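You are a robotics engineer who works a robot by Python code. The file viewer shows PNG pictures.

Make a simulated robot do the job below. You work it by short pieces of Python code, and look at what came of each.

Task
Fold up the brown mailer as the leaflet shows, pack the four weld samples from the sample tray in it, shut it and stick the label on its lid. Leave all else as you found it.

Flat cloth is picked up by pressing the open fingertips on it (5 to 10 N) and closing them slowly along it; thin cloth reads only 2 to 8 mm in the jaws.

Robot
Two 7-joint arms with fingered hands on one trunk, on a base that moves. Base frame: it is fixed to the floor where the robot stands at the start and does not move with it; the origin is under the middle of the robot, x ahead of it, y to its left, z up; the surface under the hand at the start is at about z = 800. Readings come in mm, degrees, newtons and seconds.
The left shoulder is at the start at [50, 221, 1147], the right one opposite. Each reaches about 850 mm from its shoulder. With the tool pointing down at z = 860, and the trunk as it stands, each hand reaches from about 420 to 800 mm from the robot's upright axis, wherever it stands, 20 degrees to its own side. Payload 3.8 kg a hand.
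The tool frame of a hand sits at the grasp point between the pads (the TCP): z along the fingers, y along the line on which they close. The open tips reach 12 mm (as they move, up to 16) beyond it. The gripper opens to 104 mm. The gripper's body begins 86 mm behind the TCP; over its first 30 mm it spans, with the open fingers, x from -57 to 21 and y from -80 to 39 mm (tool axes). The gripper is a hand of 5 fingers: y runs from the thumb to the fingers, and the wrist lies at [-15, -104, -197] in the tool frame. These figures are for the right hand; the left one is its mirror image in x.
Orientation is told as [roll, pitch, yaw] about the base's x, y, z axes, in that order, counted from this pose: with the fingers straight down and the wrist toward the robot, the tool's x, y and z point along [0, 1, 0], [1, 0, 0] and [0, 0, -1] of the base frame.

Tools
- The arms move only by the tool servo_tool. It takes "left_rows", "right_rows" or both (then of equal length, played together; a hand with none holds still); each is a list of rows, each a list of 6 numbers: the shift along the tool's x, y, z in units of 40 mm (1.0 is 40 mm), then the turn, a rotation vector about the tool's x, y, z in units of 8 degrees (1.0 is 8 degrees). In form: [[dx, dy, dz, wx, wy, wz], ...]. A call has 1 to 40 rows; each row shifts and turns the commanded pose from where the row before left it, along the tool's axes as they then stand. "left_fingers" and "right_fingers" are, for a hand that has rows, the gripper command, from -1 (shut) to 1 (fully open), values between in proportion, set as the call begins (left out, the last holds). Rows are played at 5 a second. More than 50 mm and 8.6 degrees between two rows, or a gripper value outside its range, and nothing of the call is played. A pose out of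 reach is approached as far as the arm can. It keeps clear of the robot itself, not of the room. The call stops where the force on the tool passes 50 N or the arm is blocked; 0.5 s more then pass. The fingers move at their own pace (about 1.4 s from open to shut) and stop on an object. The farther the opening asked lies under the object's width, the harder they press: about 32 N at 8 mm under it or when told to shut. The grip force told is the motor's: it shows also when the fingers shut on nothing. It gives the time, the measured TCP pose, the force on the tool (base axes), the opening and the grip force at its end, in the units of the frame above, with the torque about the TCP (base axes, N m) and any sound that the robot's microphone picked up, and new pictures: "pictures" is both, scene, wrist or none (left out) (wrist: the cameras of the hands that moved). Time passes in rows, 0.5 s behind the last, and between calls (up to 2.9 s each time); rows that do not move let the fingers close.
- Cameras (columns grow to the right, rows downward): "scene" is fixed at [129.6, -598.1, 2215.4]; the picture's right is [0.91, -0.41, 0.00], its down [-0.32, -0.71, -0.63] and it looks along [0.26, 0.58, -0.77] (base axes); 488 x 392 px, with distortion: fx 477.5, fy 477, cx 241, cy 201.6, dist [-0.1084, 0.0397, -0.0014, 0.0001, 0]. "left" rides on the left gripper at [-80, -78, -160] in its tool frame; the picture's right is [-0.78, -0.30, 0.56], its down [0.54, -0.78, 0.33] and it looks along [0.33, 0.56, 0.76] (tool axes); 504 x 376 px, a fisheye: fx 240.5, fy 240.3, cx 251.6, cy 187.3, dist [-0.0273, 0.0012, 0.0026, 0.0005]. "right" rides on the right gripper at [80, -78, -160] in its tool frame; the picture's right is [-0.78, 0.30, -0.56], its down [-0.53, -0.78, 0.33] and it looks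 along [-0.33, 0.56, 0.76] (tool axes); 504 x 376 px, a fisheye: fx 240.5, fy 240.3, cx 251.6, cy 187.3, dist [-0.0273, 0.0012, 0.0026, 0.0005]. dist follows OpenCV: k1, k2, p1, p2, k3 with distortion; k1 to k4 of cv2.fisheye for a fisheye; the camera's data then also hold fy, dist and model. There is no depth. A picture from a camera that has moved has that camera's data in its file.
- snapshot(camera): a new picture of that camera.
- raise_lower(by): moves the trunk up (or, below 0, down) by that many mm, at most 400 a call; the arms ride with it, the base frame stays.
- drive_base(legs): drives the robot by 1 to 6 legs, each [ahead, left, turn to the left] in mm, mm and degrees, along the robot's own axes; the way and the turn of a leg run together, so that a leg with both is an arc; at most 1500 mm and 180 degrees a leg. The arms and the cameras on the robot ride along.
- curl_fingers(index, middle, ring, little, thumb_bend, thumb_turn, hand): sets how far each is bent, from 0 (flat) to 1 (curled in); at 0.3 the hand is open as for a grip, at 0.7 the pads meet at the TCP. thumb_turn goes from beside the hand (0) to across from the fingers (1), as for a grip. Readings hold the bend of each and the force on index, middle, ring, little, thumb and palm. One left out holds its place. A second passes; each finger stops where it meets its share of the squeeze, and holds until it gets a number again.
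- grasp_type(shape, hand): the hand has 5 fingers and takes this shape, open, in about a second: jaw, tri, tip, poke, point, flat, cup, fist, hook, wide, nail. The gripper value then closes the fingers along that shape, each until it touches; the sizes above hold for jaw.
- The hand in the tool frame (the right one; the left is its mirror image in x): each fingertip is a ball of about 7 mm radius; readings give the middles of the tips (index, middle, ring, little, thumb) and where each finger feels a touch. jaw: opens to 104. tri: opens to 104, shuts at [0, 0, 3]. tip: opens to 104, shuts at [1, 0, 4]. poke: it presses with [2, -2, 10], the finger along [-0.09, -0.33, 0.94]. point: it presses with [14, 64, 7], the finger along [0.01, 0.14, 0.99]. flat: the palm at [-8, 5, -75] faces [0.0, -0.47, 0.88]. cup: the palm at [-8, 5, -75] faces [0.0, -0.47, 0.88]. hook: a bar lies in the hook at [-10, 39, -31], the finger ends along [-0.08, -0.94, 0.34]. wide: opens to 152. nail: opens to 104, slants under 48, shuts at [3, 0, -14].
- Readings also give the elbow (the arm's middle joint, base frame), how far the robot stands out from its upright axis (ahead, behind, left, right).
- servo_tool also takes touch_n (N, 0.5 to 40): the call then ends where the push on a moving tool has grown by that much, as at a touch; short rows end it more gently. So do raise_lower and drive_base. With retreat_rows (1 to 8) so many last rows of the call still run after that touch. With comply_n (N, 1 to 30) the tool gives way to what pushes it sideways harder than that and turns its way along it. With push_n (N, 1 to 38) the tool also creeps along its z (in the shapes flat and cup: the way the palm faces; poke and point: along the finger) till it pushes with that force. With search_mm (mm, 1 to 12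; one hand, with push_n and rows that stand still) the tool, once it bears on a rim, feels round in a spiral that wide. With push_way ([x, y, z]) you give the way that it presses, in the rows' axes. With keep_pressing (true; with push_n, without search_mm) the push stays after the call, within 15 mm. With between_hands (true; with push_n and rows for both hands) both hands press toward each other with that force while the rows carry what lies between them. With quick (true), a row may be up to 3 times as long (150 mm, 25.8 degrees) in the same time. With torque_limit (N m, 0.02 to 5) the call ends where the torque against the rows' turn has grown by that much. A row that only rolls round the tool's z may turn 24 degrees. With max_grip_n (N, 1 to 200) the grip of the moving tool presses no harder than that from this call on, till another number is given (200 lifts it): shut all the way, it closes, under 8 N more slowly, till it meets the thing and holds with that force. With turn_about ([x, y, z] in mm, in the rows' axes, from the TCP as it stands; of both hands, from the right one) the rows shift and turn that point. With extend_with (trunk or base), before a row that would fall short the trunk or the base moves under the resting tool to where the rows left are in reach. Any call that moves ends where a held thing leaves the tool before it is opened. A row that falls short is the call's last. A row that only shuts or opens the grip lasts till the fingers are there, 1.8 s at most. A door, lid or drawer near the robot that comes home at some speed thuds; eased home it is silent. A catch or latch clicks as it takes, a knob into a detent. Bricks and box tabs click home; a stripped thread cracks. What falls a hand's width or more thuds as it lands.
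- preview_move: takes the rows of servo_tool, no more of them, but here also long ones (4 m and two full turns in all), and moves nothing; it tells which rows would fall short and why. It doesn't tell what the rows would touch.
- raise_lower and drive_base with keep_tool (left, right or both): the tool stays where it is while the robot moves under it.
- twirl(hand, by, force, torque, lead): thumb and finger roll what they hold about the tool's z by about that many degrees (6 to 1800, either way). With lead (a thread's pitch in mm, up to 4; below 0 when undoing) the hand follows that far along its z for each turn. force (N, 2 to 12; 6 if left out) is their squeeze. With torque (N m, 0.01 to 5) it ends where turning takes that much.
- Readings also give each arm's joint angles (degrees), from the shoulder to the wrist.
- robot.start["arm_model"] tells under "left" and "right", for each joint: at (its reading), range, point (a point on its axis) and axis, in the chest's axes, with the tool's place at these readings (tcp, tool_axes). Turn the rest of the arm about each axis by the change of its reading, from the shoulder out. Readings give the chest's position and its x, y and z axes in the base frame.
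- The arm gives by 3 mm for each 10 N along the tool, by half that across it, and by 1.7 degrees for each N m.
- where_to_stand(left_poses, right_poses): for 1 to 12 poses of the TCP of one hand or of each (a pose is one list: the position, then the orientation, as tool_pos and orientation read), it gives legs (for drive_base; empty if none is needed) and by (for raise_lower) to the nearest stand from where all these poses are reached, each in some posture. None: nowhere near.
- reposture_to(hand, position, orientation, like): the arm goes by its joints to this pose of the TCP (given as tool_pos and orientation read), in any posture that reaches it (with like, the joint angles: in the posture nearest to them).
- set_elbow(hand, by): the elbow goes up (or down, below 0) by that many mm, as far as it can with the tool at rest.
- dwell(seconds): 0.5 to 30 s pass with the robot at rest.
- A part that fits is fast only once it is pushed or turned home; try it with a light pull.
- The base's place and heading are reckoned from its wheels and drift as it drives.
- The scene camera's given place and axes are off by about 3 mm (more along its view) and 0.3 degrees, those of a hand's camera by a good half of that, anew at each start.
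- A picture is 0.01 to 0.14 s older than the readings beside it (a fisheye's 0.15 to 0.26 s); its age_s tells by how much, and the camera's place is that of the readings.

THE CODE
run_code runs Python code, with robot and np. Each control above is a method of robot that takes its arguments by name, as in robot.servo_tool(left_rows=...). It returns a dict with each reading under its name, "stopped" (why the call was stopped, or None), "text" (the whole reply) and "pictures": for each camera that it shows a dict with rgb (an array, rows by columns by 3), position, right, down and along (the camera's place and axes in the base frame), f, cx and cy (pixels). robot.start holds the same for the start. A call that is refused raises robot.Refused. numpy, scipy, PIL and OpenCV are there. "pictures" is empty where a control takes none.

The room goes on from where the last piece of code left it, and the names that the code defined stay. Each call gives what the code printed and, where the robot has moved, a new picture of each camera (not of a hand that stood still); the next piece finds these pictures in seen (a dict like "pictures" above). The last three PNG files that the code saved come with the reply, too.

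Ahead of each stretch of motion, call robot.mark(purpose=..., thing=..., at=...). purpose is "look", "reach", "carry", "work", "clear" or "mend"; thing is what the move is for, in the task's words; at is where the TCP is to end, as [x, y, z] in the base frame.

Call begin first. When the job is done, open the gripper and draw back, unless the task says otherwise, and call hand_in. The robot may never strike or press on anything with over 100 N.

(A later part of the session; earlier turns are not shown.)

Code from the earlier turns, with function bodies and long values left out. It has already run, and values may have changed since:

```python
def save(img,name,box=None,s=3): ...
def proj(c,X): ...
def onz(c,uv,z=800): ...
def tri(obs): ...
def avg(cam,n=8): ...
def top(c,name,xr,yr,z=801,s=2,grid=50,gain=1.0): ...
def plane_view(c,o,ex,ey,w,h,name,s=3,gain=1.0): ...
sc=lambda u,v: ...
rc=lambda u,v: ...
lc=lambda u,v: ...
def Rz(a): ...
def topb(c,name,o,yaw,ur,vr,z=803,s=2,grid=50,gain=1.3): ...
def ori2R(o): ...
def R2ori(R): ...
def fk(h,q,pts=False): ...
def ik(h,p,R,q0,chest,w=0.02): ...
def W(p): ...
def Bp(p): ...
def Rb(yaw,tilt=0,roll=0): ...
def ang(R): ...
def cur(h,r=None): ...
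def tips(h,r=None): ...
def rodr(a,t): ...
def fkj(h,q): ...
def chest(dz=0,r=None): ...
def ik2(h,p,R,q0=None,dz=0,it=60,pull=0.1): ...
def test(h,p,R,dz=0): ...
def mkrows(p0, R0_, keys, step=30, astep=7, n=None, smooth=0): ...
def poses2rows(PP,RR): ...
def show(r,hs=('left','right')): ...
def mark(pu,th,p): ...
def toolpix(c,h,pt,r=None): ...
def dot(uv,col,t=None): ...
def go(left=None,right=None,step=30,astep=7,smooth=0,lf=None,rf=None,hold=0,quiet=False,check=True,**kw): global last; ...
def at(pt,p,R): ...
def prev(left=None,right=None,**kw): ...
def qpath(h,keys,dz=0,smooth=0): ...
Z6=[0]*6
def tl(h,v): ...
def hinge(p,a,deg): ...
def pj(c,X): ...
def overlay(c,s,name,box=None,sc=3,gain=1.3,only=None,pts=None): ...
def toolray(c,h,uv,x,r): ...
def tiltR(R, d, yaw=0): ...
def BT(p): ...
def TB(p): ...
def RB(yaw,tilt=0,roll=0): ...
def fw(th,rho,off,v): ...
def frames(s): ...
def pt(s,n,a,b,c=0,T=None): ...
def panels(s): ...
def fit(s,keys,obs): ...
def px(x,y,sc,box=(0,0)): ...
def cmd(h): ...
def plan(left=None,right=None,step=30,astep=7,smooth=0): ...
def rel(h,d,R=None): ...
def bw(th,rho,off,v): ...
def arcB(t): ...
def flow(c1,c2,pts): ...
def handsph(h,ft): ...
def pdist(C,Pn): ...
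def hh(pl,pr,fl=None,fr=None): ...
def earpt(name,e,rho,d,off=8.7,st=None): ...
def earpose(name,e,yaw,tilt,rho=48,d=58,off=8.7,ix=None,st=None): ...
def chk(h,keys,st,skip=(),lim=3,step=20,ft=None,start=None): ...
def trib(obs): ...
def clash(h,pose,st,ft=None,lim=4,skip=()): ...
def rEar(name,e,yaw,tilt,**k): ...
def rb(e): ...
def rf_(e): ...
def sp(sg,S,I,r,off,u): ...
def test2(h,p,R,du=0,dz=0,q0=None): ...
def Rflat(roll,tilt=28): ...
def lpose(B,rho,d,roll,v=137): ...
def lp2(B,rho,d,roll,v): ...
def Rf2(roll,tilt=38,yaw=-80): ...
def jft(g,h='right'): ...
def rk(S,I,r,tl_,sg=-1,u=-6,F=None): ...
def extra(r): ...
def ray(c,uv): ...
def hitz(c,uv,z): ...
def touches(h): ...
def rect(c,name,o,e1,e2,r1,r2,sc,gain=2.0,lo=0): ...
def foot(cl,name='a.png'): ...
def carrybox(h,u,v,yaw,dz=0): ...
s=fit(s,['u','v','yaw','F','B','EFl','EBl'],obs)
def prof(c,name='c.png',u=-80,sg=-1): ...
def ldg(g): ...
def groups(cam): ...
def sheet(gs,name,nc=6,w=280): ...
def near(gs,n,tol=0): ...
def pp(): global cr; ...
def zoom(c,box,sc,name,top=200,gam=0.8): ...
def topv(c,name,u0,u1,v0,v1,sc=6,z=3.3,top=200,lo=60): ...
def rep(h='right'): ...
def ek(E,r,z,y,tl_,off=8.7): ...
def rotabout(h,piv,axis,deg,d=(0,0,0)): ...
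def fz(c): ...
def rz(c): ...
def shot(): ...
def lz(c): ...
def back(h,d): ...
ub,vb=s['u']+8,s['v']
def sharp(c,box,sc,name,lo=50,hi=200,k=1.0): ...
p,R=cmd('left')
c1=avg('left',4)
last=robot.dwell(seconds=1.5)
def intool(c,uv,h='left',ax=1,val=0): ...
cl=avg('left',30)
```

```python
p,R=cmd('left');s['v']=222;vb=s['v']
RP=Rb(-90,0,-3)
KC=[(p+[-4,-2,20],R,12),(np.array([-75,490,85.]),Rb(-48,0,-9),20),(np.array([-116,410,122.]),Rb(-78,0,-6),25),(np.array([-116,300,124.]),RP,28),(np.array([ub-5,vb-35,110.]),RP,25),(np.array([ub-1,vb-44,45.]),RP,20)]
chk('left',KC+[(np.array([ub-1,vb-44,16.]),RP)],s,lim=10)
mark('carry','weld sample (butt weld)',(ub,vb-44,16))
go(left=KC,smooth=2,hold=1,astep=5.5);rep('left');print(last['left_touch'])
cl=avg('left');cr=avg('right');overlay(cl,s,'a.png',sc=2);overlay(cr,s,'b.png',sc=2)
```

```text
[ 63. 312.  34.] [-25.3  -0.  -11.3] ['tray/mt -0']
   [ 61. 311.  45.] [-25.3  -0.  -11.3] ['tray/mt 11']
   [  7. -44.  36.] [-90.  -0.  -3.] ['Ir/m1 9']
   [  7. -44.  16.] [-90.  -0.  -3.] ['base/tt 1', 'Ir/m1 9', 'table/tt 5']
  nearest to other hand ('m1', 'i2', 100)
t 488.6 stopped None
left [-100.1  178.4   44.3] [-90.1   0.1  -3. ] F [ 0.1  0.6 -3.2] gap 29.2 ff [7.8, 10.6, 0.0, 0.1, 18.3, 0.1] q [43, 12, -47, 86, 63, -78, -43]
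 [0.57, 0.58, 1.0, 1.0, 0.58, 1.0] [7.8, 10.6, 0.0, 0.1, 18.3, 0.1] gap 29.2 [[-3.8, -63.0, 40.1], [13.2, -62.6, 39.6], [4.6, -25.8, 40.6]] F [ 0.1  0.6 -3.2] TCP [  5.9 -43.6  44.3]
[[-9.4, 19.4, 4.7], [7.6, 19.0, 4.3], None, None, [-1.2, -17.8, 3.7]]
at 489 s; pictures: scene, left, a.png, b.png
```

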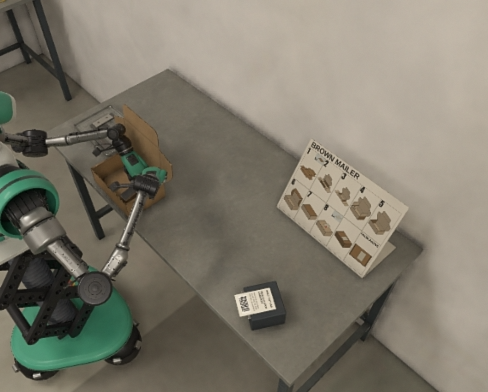

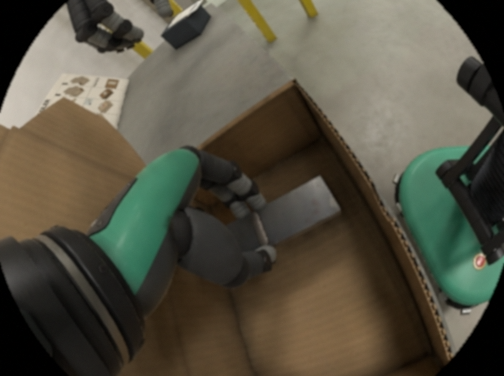

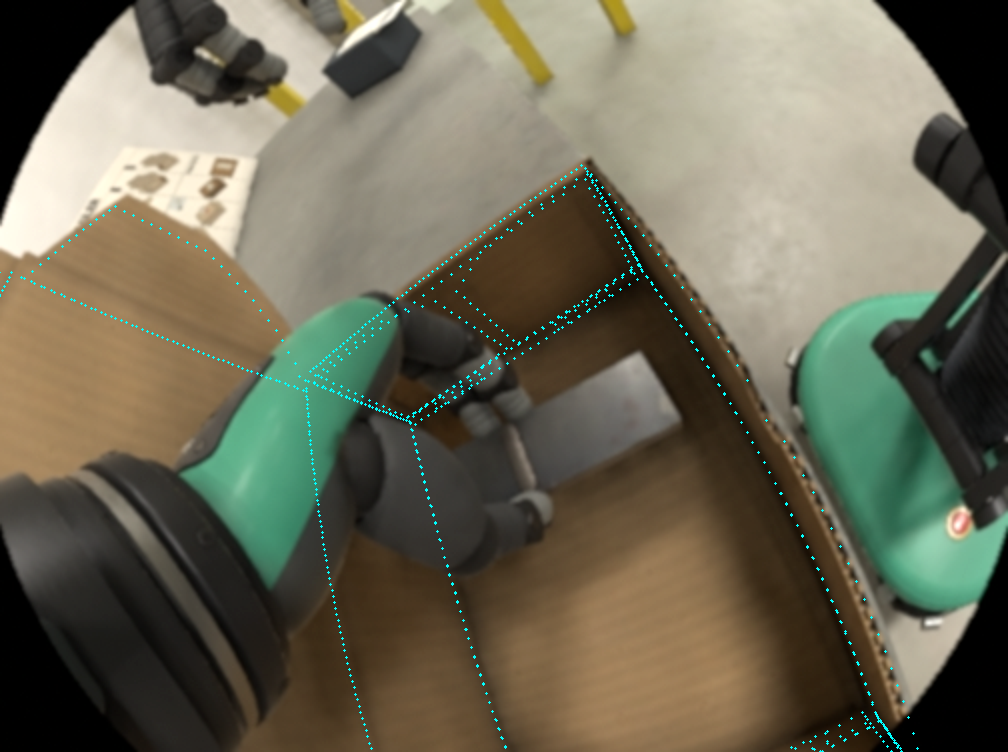

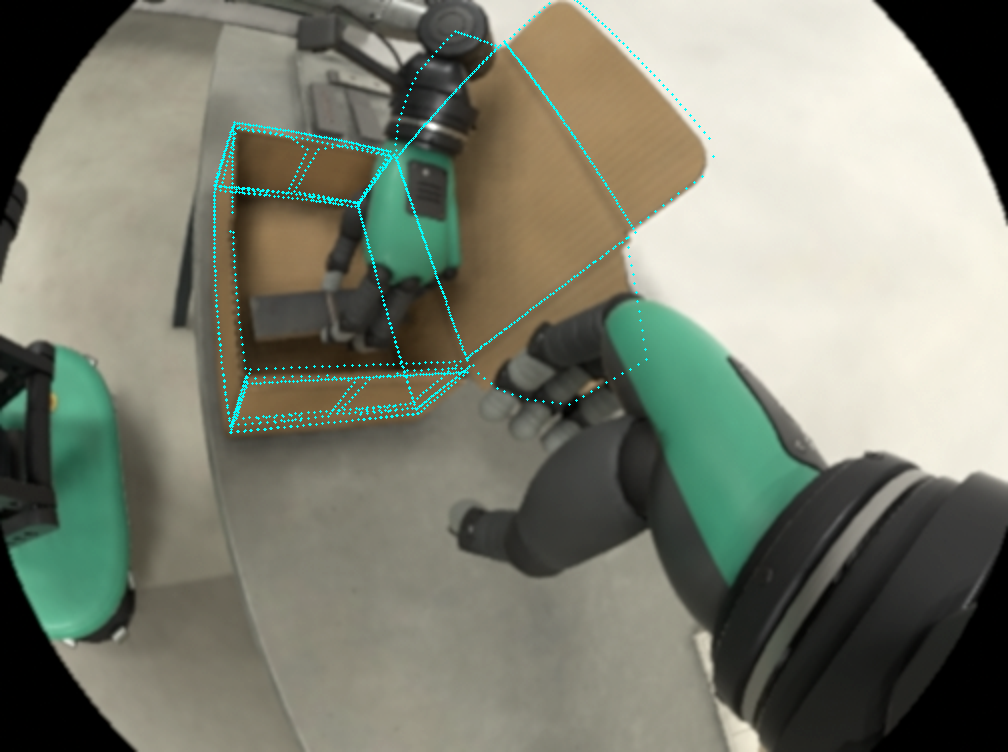

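```python
p,R=cmd('left')
go(left=[(p+[2,-2,-18],R,9),(p+[2,-2,-33],R,3)],touch_n=5.5);rep('left');print(last['left_touch'])
cl=avg('left');zoom(cl,(170,100,400,330),4,'a.png',top=170)
```

```text
t 491.2 stopped stopped in row 8 (left hand): the force on the tool changed by as much as was asked; the commanded pose now lies on the row's line, as far along as the tool got
left [-97.8 176.5  14. ] [-90.1   0.2  -3. ] F [-0.1 -0.2 -1.5] gap 29.7 ff [8.8, 10.8, 0.0, 0.0, 18.6, 0.0] q [42, 11, -47, 81, 62, -75, -46]
["stopped in row 8 (left hand): the force on the tool changed by as much as was asked; the commanded pose now lies on the row's line, as far along as the tool got"] [0.57, 0.59, 1.0, 1.0, 0.58, 1.0] [8.8, 10.8, 0.0, 0.0, 18.6, 0.0] gap 29.7 [[-1.0, -63.9, 10.8], [17.6, -63.3, 9.2], [7.3, -27.6, 11.0]] F [-0.1 -0.2 -1.5] TCP [  8.2 -45.5  14. ]
[[-9.0, 18.4, 3.7], [9.7, 17.7, 4.4], None, None, [-0.8, -17.9, 3.0]]
at 491 s; pictures: scene, left, a.png
```

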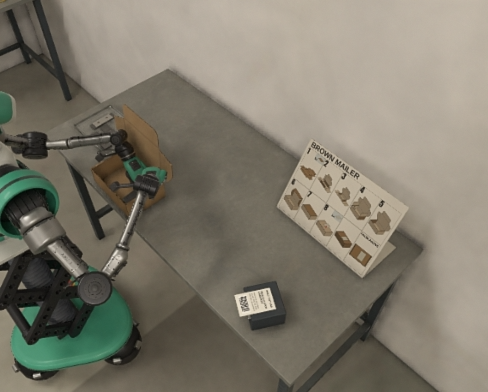

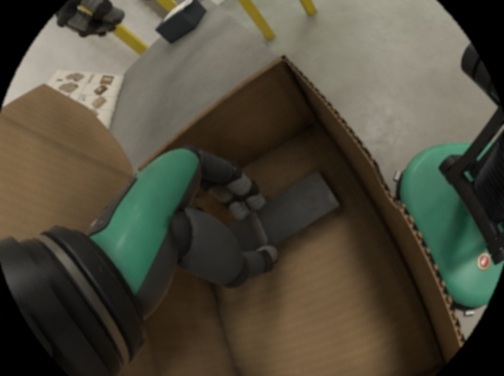

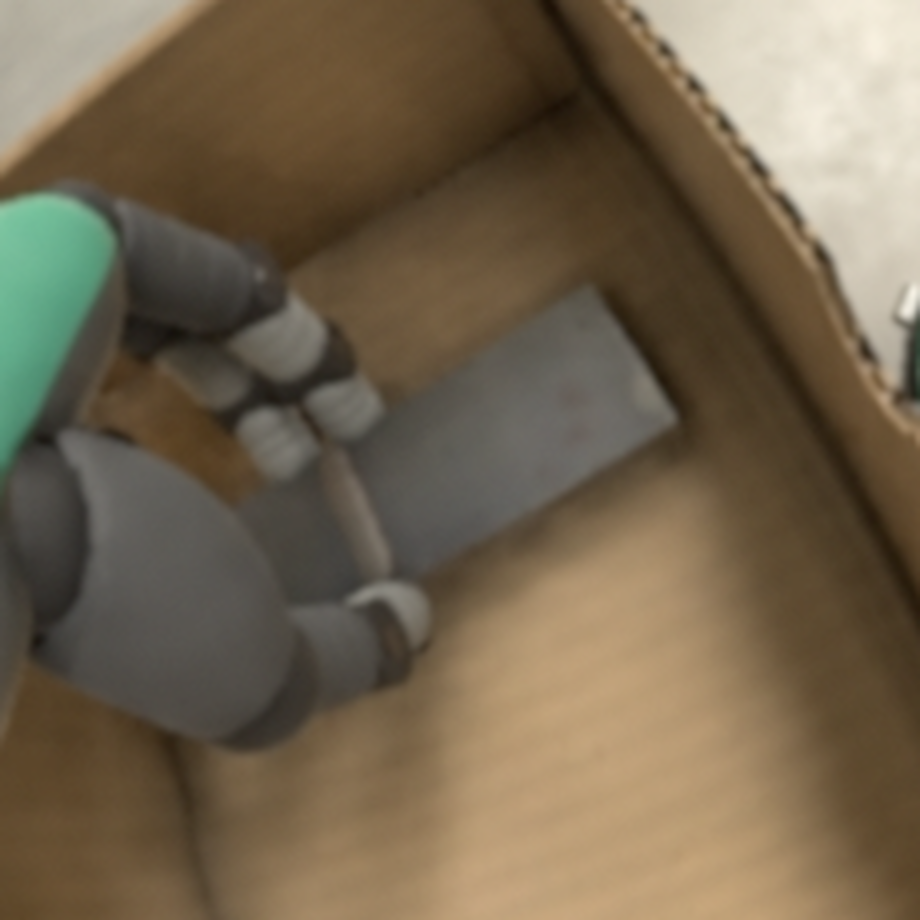

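```python
p,R=cmd('left')
mark('clear','weld sample (butt weld)',(p[0],p[1]+6,100))
last=robot.servo_tool(left_rows=[Z6]*2,left_fingers=-0.24);rep('left')
mark('reach','weld sample (lap joint)',(17,536,36))
KB=[(p+[0,1,22],R,12),(p+[-6,10,92],RP,28),(np.array([-116,300,118.]),Rb(-88)),(np.array([-112,410,116.]),Rb(-68)),(np.array([-55,500,95.]),Rb(-32)),(np.array([10,534,58.]),Rb(-2)),(np.array([17,536,36.]),Rb(1.3),15)]
chk('left',KB,s,lim=6,ft=last['left_fingertips'])
go(left=KB,smooth=2,hold=1,lf=-0.17);rep('left');print(tips('left').round(1))
cl=avg('left',12);CL4=cl
topv(cl,'b.png',-90,110,440,680,sc=5,z=12.5,top=200,lo=30);overlay(avg('right'),s,'a.png',sc=2)
```

```text
[0.54, 0.55, 1.0, 1.0, 0.53, 1.0] [0.0, 0.7, 0.1, 0.0, 0.0, 0.0] gap 41.2 [[19.8, -71.9, 4.1]] F [0.6 0.2 0.6] TCP [  7.8 -45.4  15.5]
   [  8. -45.  16.] [-90.2   0.1  -2.9] ['base/mt 2', 'Ir/m1 5', 'table/mt 5']
   [  8. -45.  27.] [-90.1   0.2  -3. ] ['Ir/m1 5']
   [  8. -45.  43.] [-90.1   0.2  -3. ] ['Ir/m1 6']
   [123. 314.  36.] [ 1.3 -0.   0. ] ['tray/it 3']
  nearest to other hand ('m1', 'i2', 99)
t 497.5 stopped None
left [ 15.9 536.4  36.7] [1.6 0.1 0.3] F [ 0.2  0.2 -0.2] gap 42.9 ff [0.0, 0.0, 0.0, 0.0, 0.0, 0.1] q [23, 36, -16, 96, 27, -68, 20]
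 [0.53, 0.53, 0.95, 0.96, 0.53, 1.0] [0.0, 0.0, 0.0, 0.0, 0.0, 0.1] gap 42.9 [] F [ 0.2  0.2 -0.2] TCP [121.9 314.4  36.7]
[[ 45.  528.6  32.1]
 [ 44.1 545.9  33.9]
 [  7.9 561.4  93.5]
 [  7.3 572.3  98.6]
 [-14.  535.9  33.1]]
at 497 s; pictures: scene, left, b.png, a.png
```

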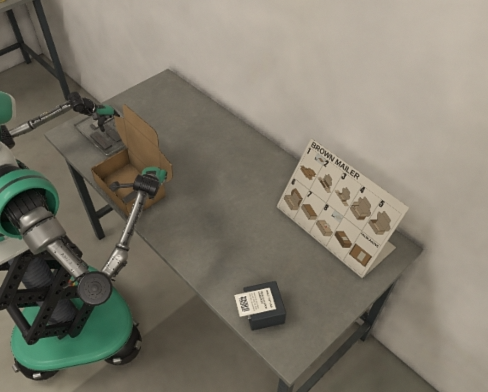

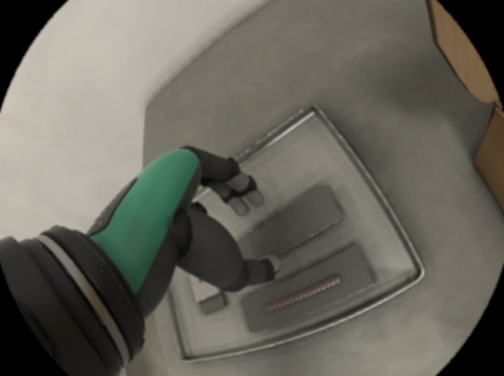

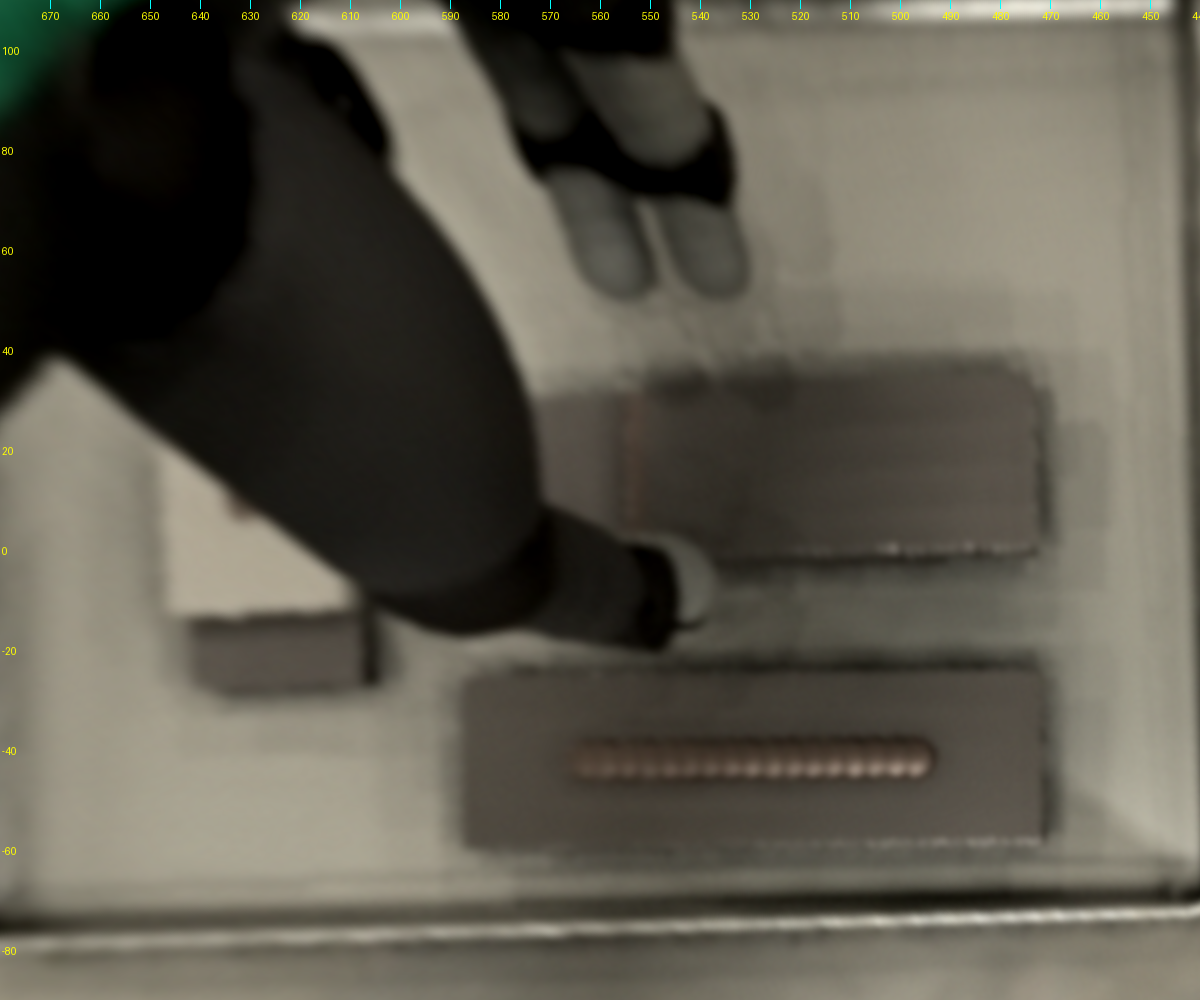

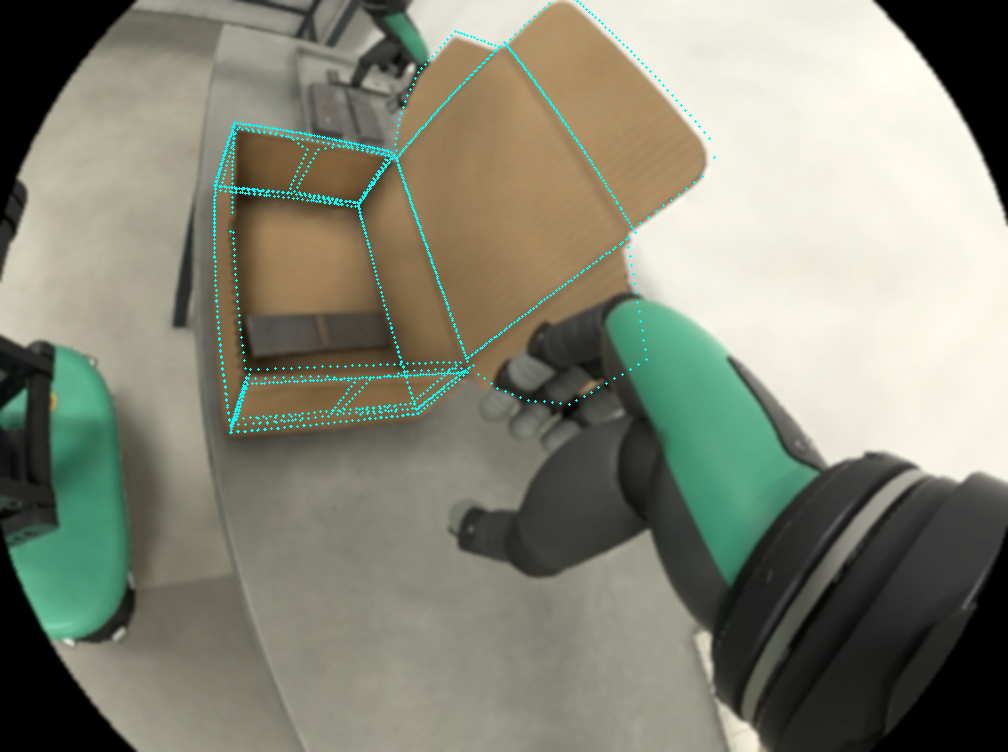

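```python
p,R=cmd('left');print(p)
mark('reach','weld sample (lap joint)',(18,535.5,13))
go(left=[(p+[2.2,-0.8,-14],Rb(1.3),8),(p+[2.2,-0.8,-30],Rb(1.3),3)],touch_n=8)
rep('left');print(tips('left').round(1),last['left_touch'],cmd('left')[0])
cl=avg('left',12);zoom(cl,(200,160,350,310),6,'a.png',top=180)
```

```text
[ 16.34087596 536.54318494  37.45068892]
t 499.9 stopped stopped in row 8 (left hand): the force on the tool changed by as much as was asked; the commanded pose now lies on the row's line, as far along as the tool got
left [ 17.7 536.3  15.2] [ 1.3  0.1 -0.2] F [ 1.2 -0.3  1.2] gap 42.6 ff [0.1, 0.9, 0.0, 0.1, 0.1, 0.0] q [22, 35, -17, 93, 27, -65, 20]
["stopped in row 8 (left hand): the force on the tool changed by as much as was asked; the commanded pose now lies on the row's line, as far along as the tool got"] [0.53, 0.53, 0.95, 0.96, 0.53, 1.0] [0.1, 0.9, 0.0, 0.1, 0.1, 0.0] gap 42.6 [[150.2, 327.9, 3.1]] F [ 1.2 -0.3  1.2] TCP [123.7 314.3  15.2]
[[ 46.  527.6  10.8]
 [ 45.9 545.7  12.3]
 [  9.8 561.9  71.8]
 [  9.3 572.8  76.8]
 [-11.8 535.7  12. ]] [None, [13.0, 26.8, 12.1], None, None, None] [ 18.80083209 536.38685726  13.85859634]
at 500 s; pictures: scene, left, a.png
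```

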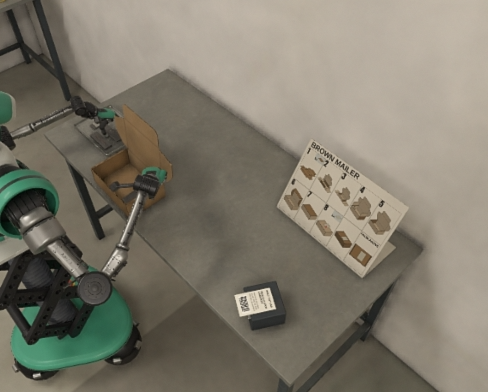

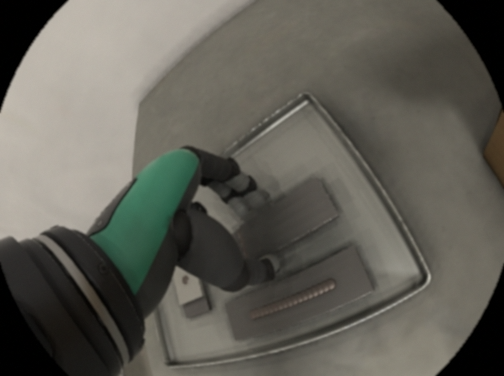

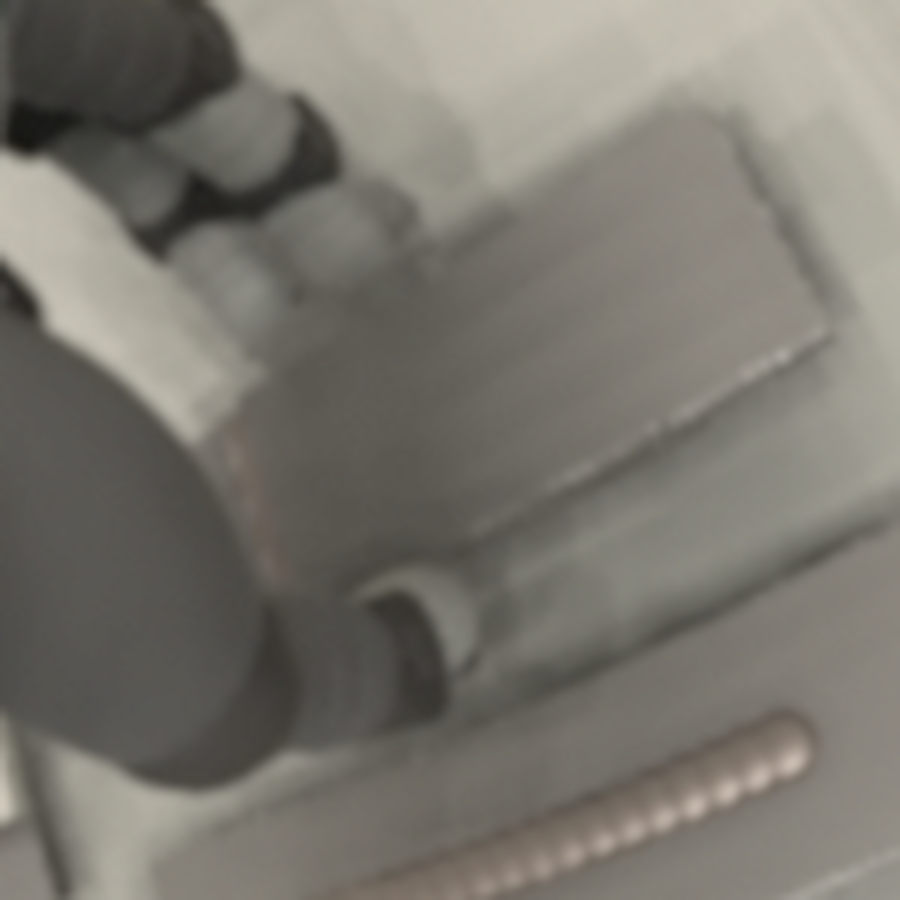

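```python
last=robot.servo_tool(left_rows=[Z6]*4,push_n=10);rep('left');print(tips('left').round(1),last['left_touch'],cmd('left')[0])
```

```text
[0.54, 0.54, 0.95, 0.96, 0.53, 1.0] [1.6, 0.9, 0.0, 0.1, 7.1, 0.1] gap 43.2 [[153.5, 302.2, 2.9], [150.5, 328.1, 2.7], [91.0, 309.1, 2.6]] F [-0.5 -0.3  7.3] TCP [124.1 314.3  14.9]
[[ 46.4 527.5  10.5]
 [ 46.3 545.9  11.1]
 [ 10.1 561.8  71.5]
 [  9.6 572.7  76.4]
 [-12.8 535.9  11.8]] [[-12.7, 29.1, 12.1], [13.2, 26.7, 12.2], None, None, [-4.4, -33.3, 12.2]] [ 18.17029173 535.96287244   9.43579532]
at 501 s; pictures: scene
```

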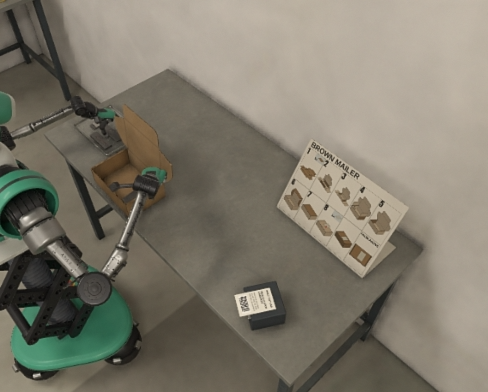

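```python
last=robot.servo_tool(left_rows=[Z6]*4,left_fingers=-1,max_grip_n=20);rep('left');print(last['left_touch'],last['left_fingertips'])
mark('carry','weld sample (lap joint)',(ub,vb+8,16))
p,R=cmd('left')
go(left=[(p+[0,0,22],R,6)],hold=2,quiet=True);rep('left');print(last['left_touch'],last['left_fingertips'],last['left_wrist_torque'])
cl=avg('left',12);zoom(cl,(200,160,350,310),6,'a.png',top=180)
```

```text
[0.61, 0.62, 0.97, 0.98, 0.55, 1.0] [8.7, 6.9, 0.1, 0.0, 25.5, 0.0] gap 29.5 [[137.6, 304.9, 11.3], [137.6, 322.8, 11.8], [98.1, 311.0, 8.8]] F [-1.2 -0.1 10.6] TCP [123.7 313.4  15.6]
[[-8.8, 13.7, 4.3], [9.1, 14.1, 3.8], None, None, [-1.8, -25.6, 6.8]] [[-7.6, 18.0, 4.0], [9.6, 18.9, 3.1], [24.2, -7.1, -57.9], [36.2, -7.5, -64.3], [-0.2, -26.7, 3.2]]
 [0.61, 0.61, 1.0, 1.0, 0.56, 1.0] [9.2, 9.4, 0.0, 0.0, 18.6, 0.0] gap 26.3 [[137.7, 305.9, 27.2], [136.7, 324.0, 27.0], [101.3, 313.5, 28.3]] F [ 0.   0.2 -2.6] TCP [123.8 314.2  31.5]
[[-8.6, 13.7, 4.3], [9.5, 13.1, 4.5], None, None, [-0.2, -22.6, 3.2]] [[-9.5, 18.2, 4.7], [8.3, 19.3, 4.5], [24.8, -4.8, -65.3], [36.9, -5.9, -69.9], [-0.2, -26.7, 3.2]] [0.0, 0.0, 0.04]
at 504 s; pictures: scene, left, a.png
```

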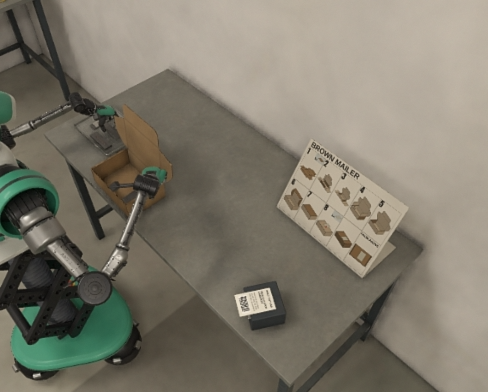

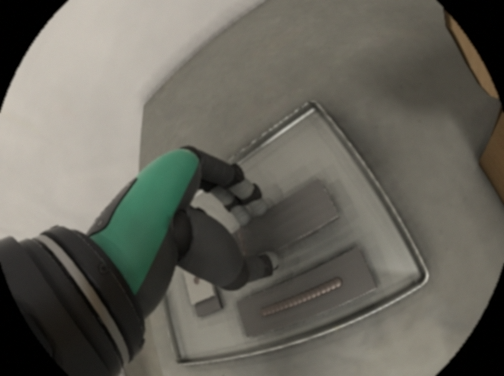

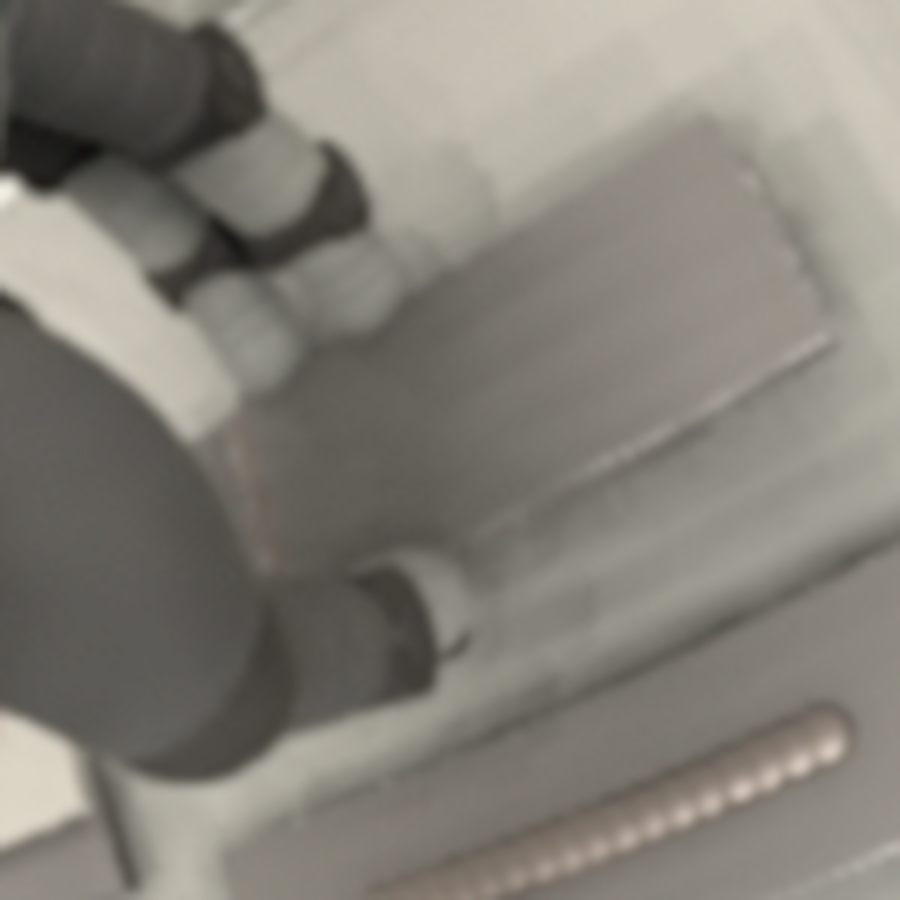

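```python
for nm,pts_,y in (('near',[(480,528),(650,440),(830,335)],-22.6),('far',[(195,437),(500,235),(710,115)],13.6)):
    print(nm,[intool(cl,px(*q,6,(200,160)),val=y).tolist() for q in pts_])
for i in range(3):
    r=robot.snapshot(camera='left');print(r.get('left_touch'),r.get('t'))
zoom(avg('right',12),(140,10,220,85),12,'c.png',top=200)
```

```text
near [[-15.6, -22.6, -4.3], [-39.0, -22.6, -2.0], [-63.8, -22.6, -1.3]]
far [[24.8, 13.6, 3.5], [-31.5, 13.6, 0.7], [-63.3, 13.6, 4.3]]
None None
None None
None None
at 504 s; pictures: c.png
```

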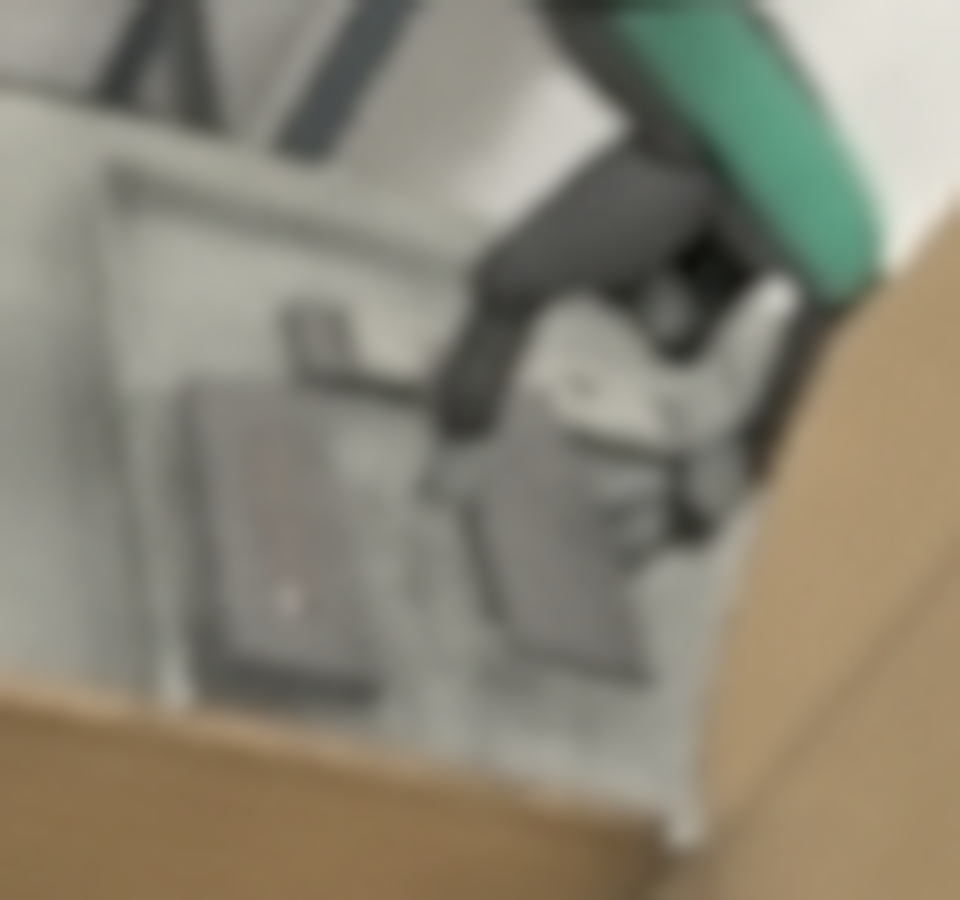

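```python
p,R=cmd('left')
RP=Rb(-90)
KC=[(p+[-12,-2,14],Rb(-4),12),(np.array([-55,500,75.]),Rb(-36),20),(np.array([-114,425,118.]),Rb(-72),22),(np.array([-116,320,124.]),RP,26),(np.array([ub-5,vb+12,108.]),RP,24),(np.array([ub,vb+4.5,32.]),RP,20)]
chk('left',KC+[(np.array([ub,vb+4.5,16.]),RP)],s,lim=10)
go(left=KC,smooth=2,astep=5.5);rep('left');print(last['left_touch'])
if last['stopped'] is None:
    p,R=cmd('left');go(left=[(p+[0,0,-20],R,3.5)],touch_n=5);rep('left');print(last['left_touch'])
cl=avg('left');zoom(cl,(170,100,400,330),4,'a.png',top=170)
```

```text
[124. 314.  32.] [ 1.3 -0.  -0.1] ['tray/it -2']
   [116. 313.  40.] [-2.1  0.  -0. ] ['tray/it 7']
   [106. 309.  48.] [-6.9 -0.   0. ] ['tray/it 15']
   [ 8.  4. 16.] [-90.  -0.   0.] ['base/it 1', 'table/it 4']
  nearest to other hand ('m1', 'i2', 145)
t 509.2 stopped None
left [-97.3 226.8  32.2] [-90.2  -0.   -0.1] F [ 0.2 -0.2 -2.7] gap 25.8 ff [10.6, 9.6, 0.0, 0.1, 20.2, 0.1] q [39, 20, -45, 91, 65, -76, -47]
 [0.61, 0.61, 1.0, 1.0, 0.56, 1.0] [10.6, 9.6, 0.0, 0.1, 20.2, 0.1] gap 25.8 [[-0.2, -9.0, 27.9], [18.8, -8.9, 27.6], [8.4, 26.7, 28.8]] F [ 0.2 -0.2 -2.7] TCP [ 8.7  4.8 32.2]
[[-8.8, 13.8, 4.3], [10.2, 13.6, 4.6], None, None, [-0.3, -21.9, 3.4]]
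t 511.2 stopped stopped in row 6 (left hand): the force on the tool changed by as much as was asked; the commanded pose now lies on the row's line, as far along as the tool got
left [-97.3 225.9  14.6] [-90.2   0.1   0. ] F [ 0.3 -0.5 -2.3] gap 25.8 ff [10.5, 10.0, 0.0, 0.1, 20.4, 0.0] q [38, 20, -46, 89, 64, -74, -48]
["stopped in row 6 (left hand): the force on the tool changed by as much as was asked; the commanded pose now lies on the row's line, as far along as the tool got"] [0.61, 0.61, 1.0, 1.0, 0.55, 1.0] [10.5, 10.0, 0.0, 0.1, 20.4, 0.0] gap 25.8 [[0.2, -9.9, 10.8], [17.3, -11.2, 10.4], [10.0, 25.8, 11.0]] F [ 0.3 -0.5 -2.3] TCP [ 8.7  3.9 14.6]
[[-8.4, 13.8, 3.8], [8.7, 15.1, 4.2], None, None, [1.2, -21.9, 3.6]]
at 511 s; pictures: scene, left, a.png
```

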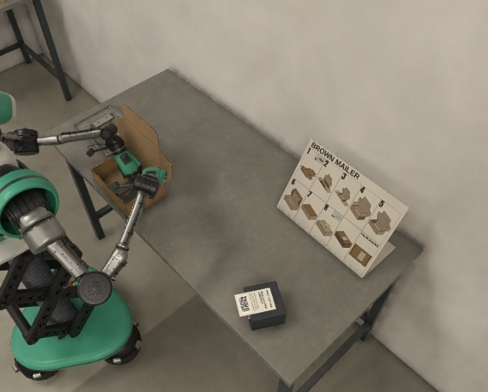

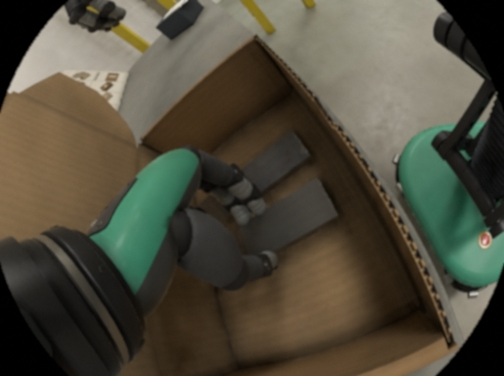

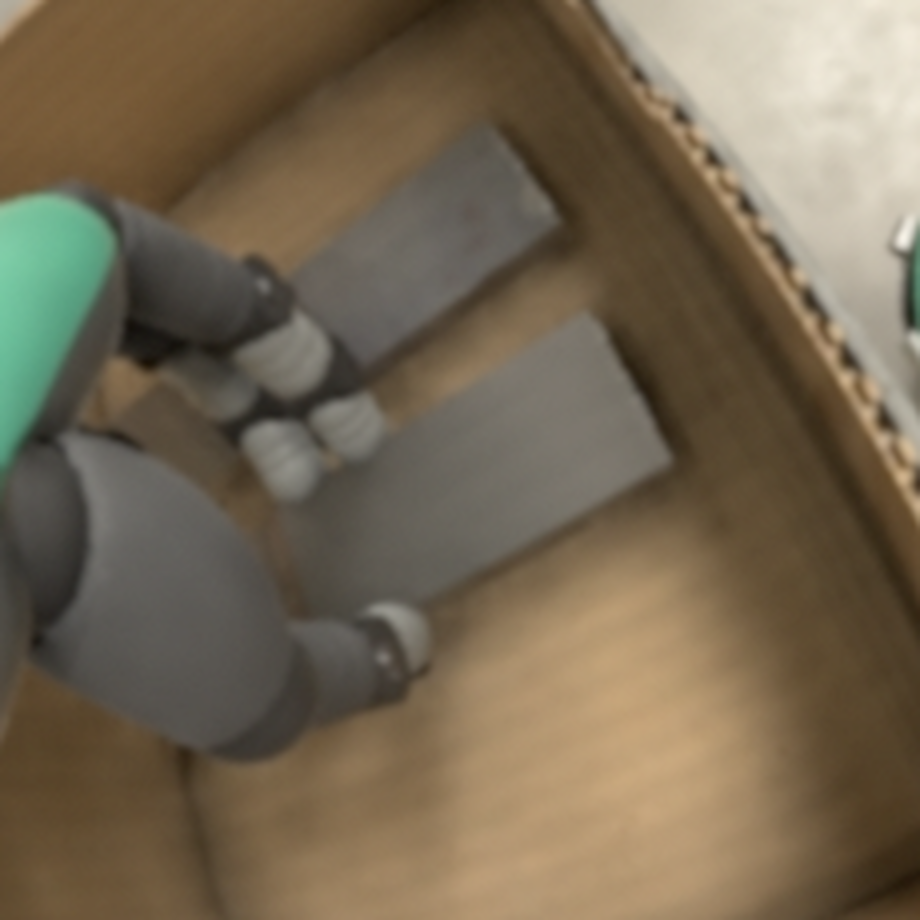

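```python
p,R=cmd('left')
mark('clear','weld sample (lap joint)',(p[0],p[1]+6,100))
go(left=[(p+[0,2.5,0.5],R,1.5)],lf=-0.29,quiet=True);rep('left')
mark('reach','weld sample (bead plate)',(-36,529,34))
KB=[(p+[0,3,22],R,12),(p+[-6,14,92],RP,28),(np.array([-116,320,118.]),Rb(-86)),(np.array([-112,420,114.]),Rb(-60)),(np.array([-70,505,85.]),Rb(-24)),(np.array([-39,528,54.]),Rb(-1)),(np.array([-36,529,32.]),Rb(1.0),15)]
chk('left',KB,s,lim=6,ft=last['left_fingertips'])
go(left=KB,smooth=2,hold=1,lf=-0.2);rep('left');print(tips('left').round(1))
cl=avg('left',12);CL5=cl
topv(cl,'b.png',-100,100,440,680,sc=5,z=11,top=200,lo=30);overlay(avg('right'),s,'a.png',sc=2)
```

```text
[0.58, 0.58, 1.0, 1.0, 0.54, 1.0] [0.6, 0.4, 0.0, 0.0, 0.3, 0.0] gap 33.8 [[-3.6, -13.9, 4.5], [18.7, -12.5, 5.7]] F [0.1 0.1 1.4] TCP [ 8.3  6.9 15.1]
   [ 8.  7. 15.] [-90.2   0.2   0.1] ['base/it 0', 'table/it 4']
   [ 70. 307.  32.] [ 1. -0.  0.] ['tray/it -1']
  nearest to other hand ('m1', 'i2', 148)
t 516.7 stopped None
left [-35.4 528.9  33.7] [ 1.1 -0.4  0.4] F [0.2 0.6 1.3] gap 42.0 ff [0.0, 0.0, 0.1, 0.0, 0.0, 0.0] q [13, 42, -14, 108, 28, -68, 26]
 [0.54, 0.54, 0.95, 0.96, 0.54, 1.0] [0.0, 0.0, 0.1, 0.0, 0.0, 0.0] gap 42.0 [] F [0.2 0.6 1.3] TCP [ 70.6 306.9  33.7]
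[[ -7.2 520.5  29.4]
 [ -7.9 538.2  29.2]
 [-42.5 554.5  89.1]
 [-44.4 564.5  96.1]
 [-64.9 528.1  30.5]]
at 517 s; pictures: scene, left, b.png, a.png
```

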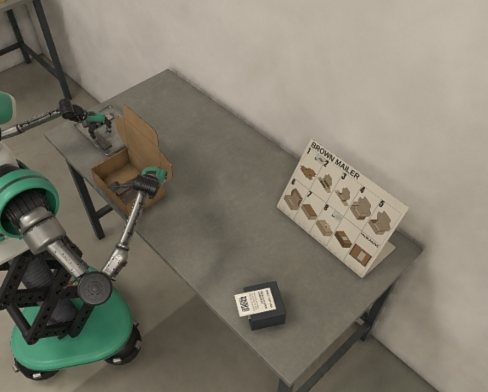

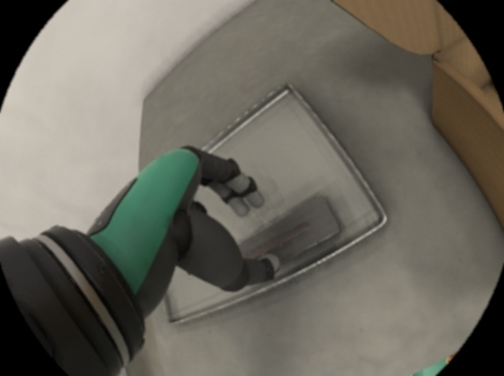

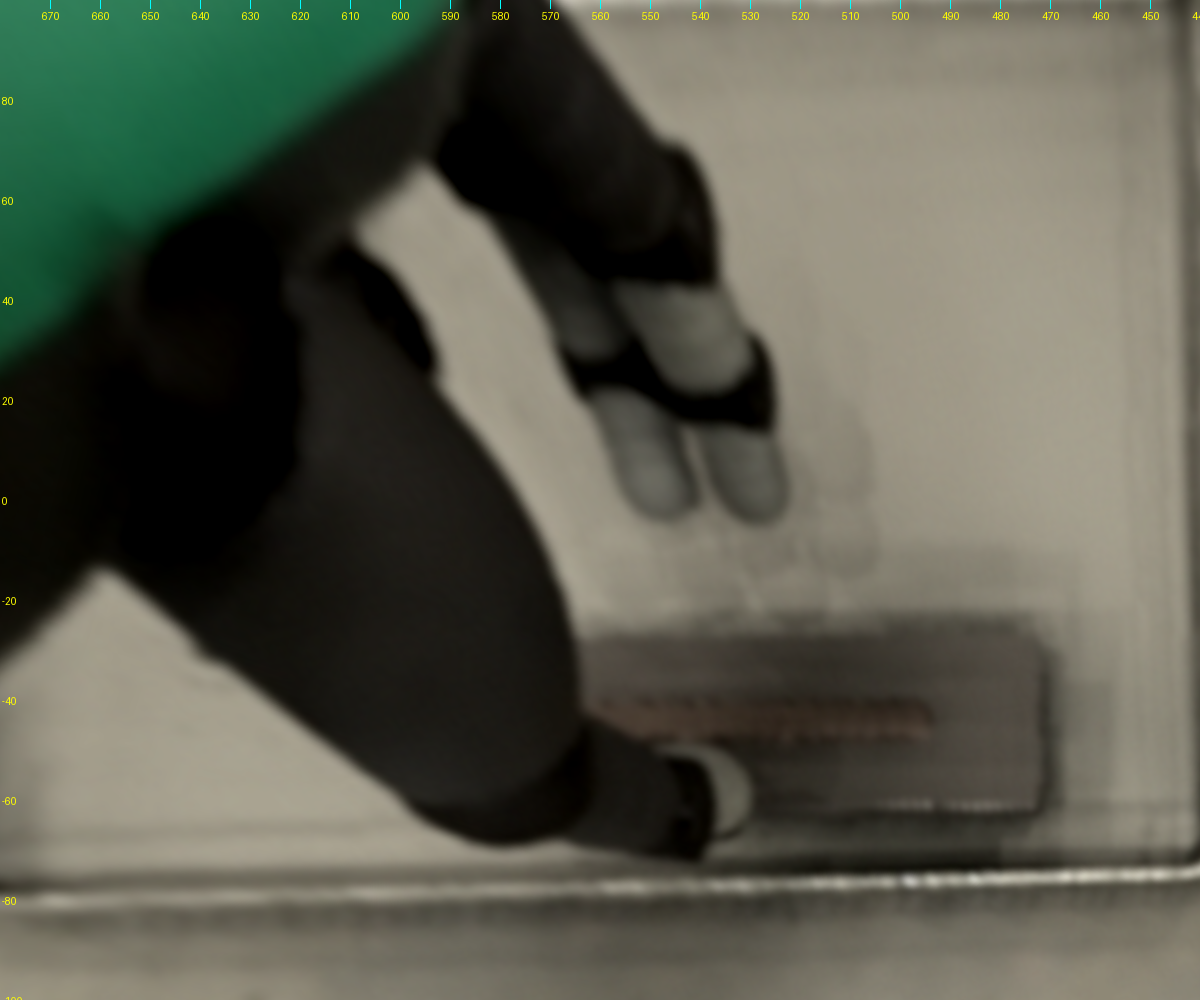

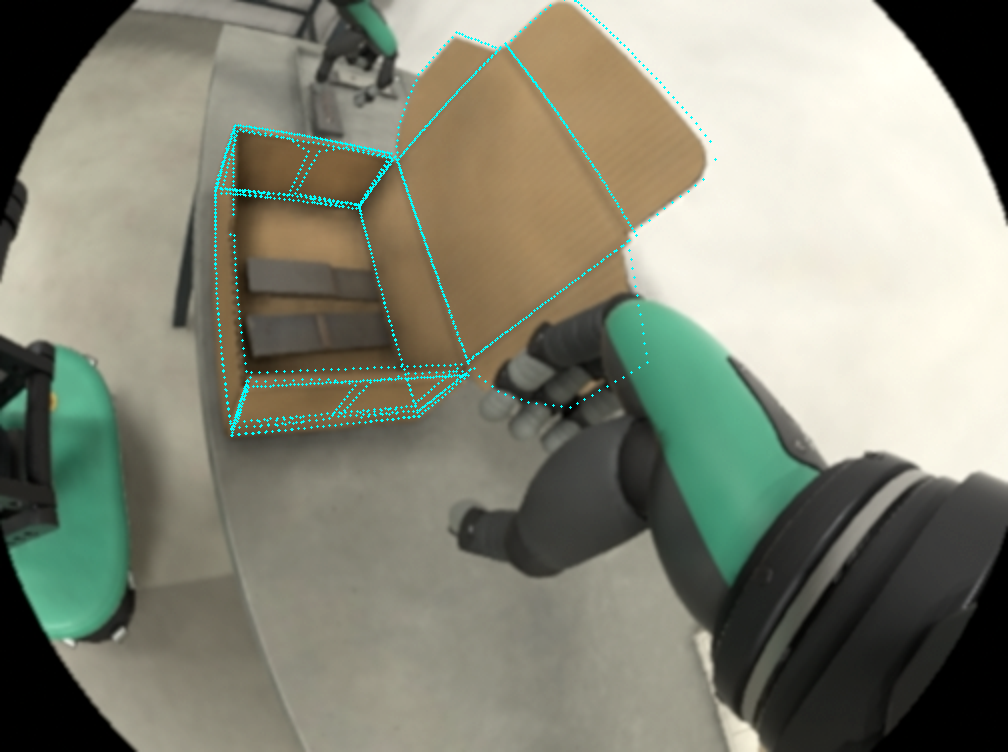

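```python
p,R=cmd('left');print(p)
go(left=[(p+[-3.5,0.5,-10],Rb(1.0),6),(p+[-3.5,0.5,-19],Rb(1.0),2.5)],touch_n=4)
rep('left');print(tips('left').round(1),last['left_touch'],cmd('left')[0])
cl=avg('left',12);zoom(cl,(200,160,350,310),6,'a.png',top=180)
```

```text
[-36.4648446  528.8106194   33.42926313]
t 518.3 stopped None
left [-39.7 528.9  16.6] [ 0.8  0.4 -0.4] F [ 1.5 -0.5  3. ] gap 40.9 ff [0.1, 0.0, 0.0, 0.0, 4.4, 0.0] q [10, 42, -14, 107, 27, -65, 26]
 [0.54, 0.54, 0.95, 0.96, 0.54, 1.0] [0.1, 0.0, 0.0, 0.0, 4.4, 0.0] gap 40.9 [[33.9, 305.2, 12.5]] F [ 1.5 -0.5  3. ] TCP [ 66.3 306.9  16.6]
[[-11.5 520.3  12.9]
 [-12.1 538.   12.3]
 [-47.5 555.2  71.6]
 [-49.4 565.4  78.4]
 [-67.  528.9  14.5]] [None, None, None, None, [-1.2, -32.4, 3.9]] [-39.76184823 529.23928728  14.47057422]
at 518 s; pictures: scene, left, a.png
```

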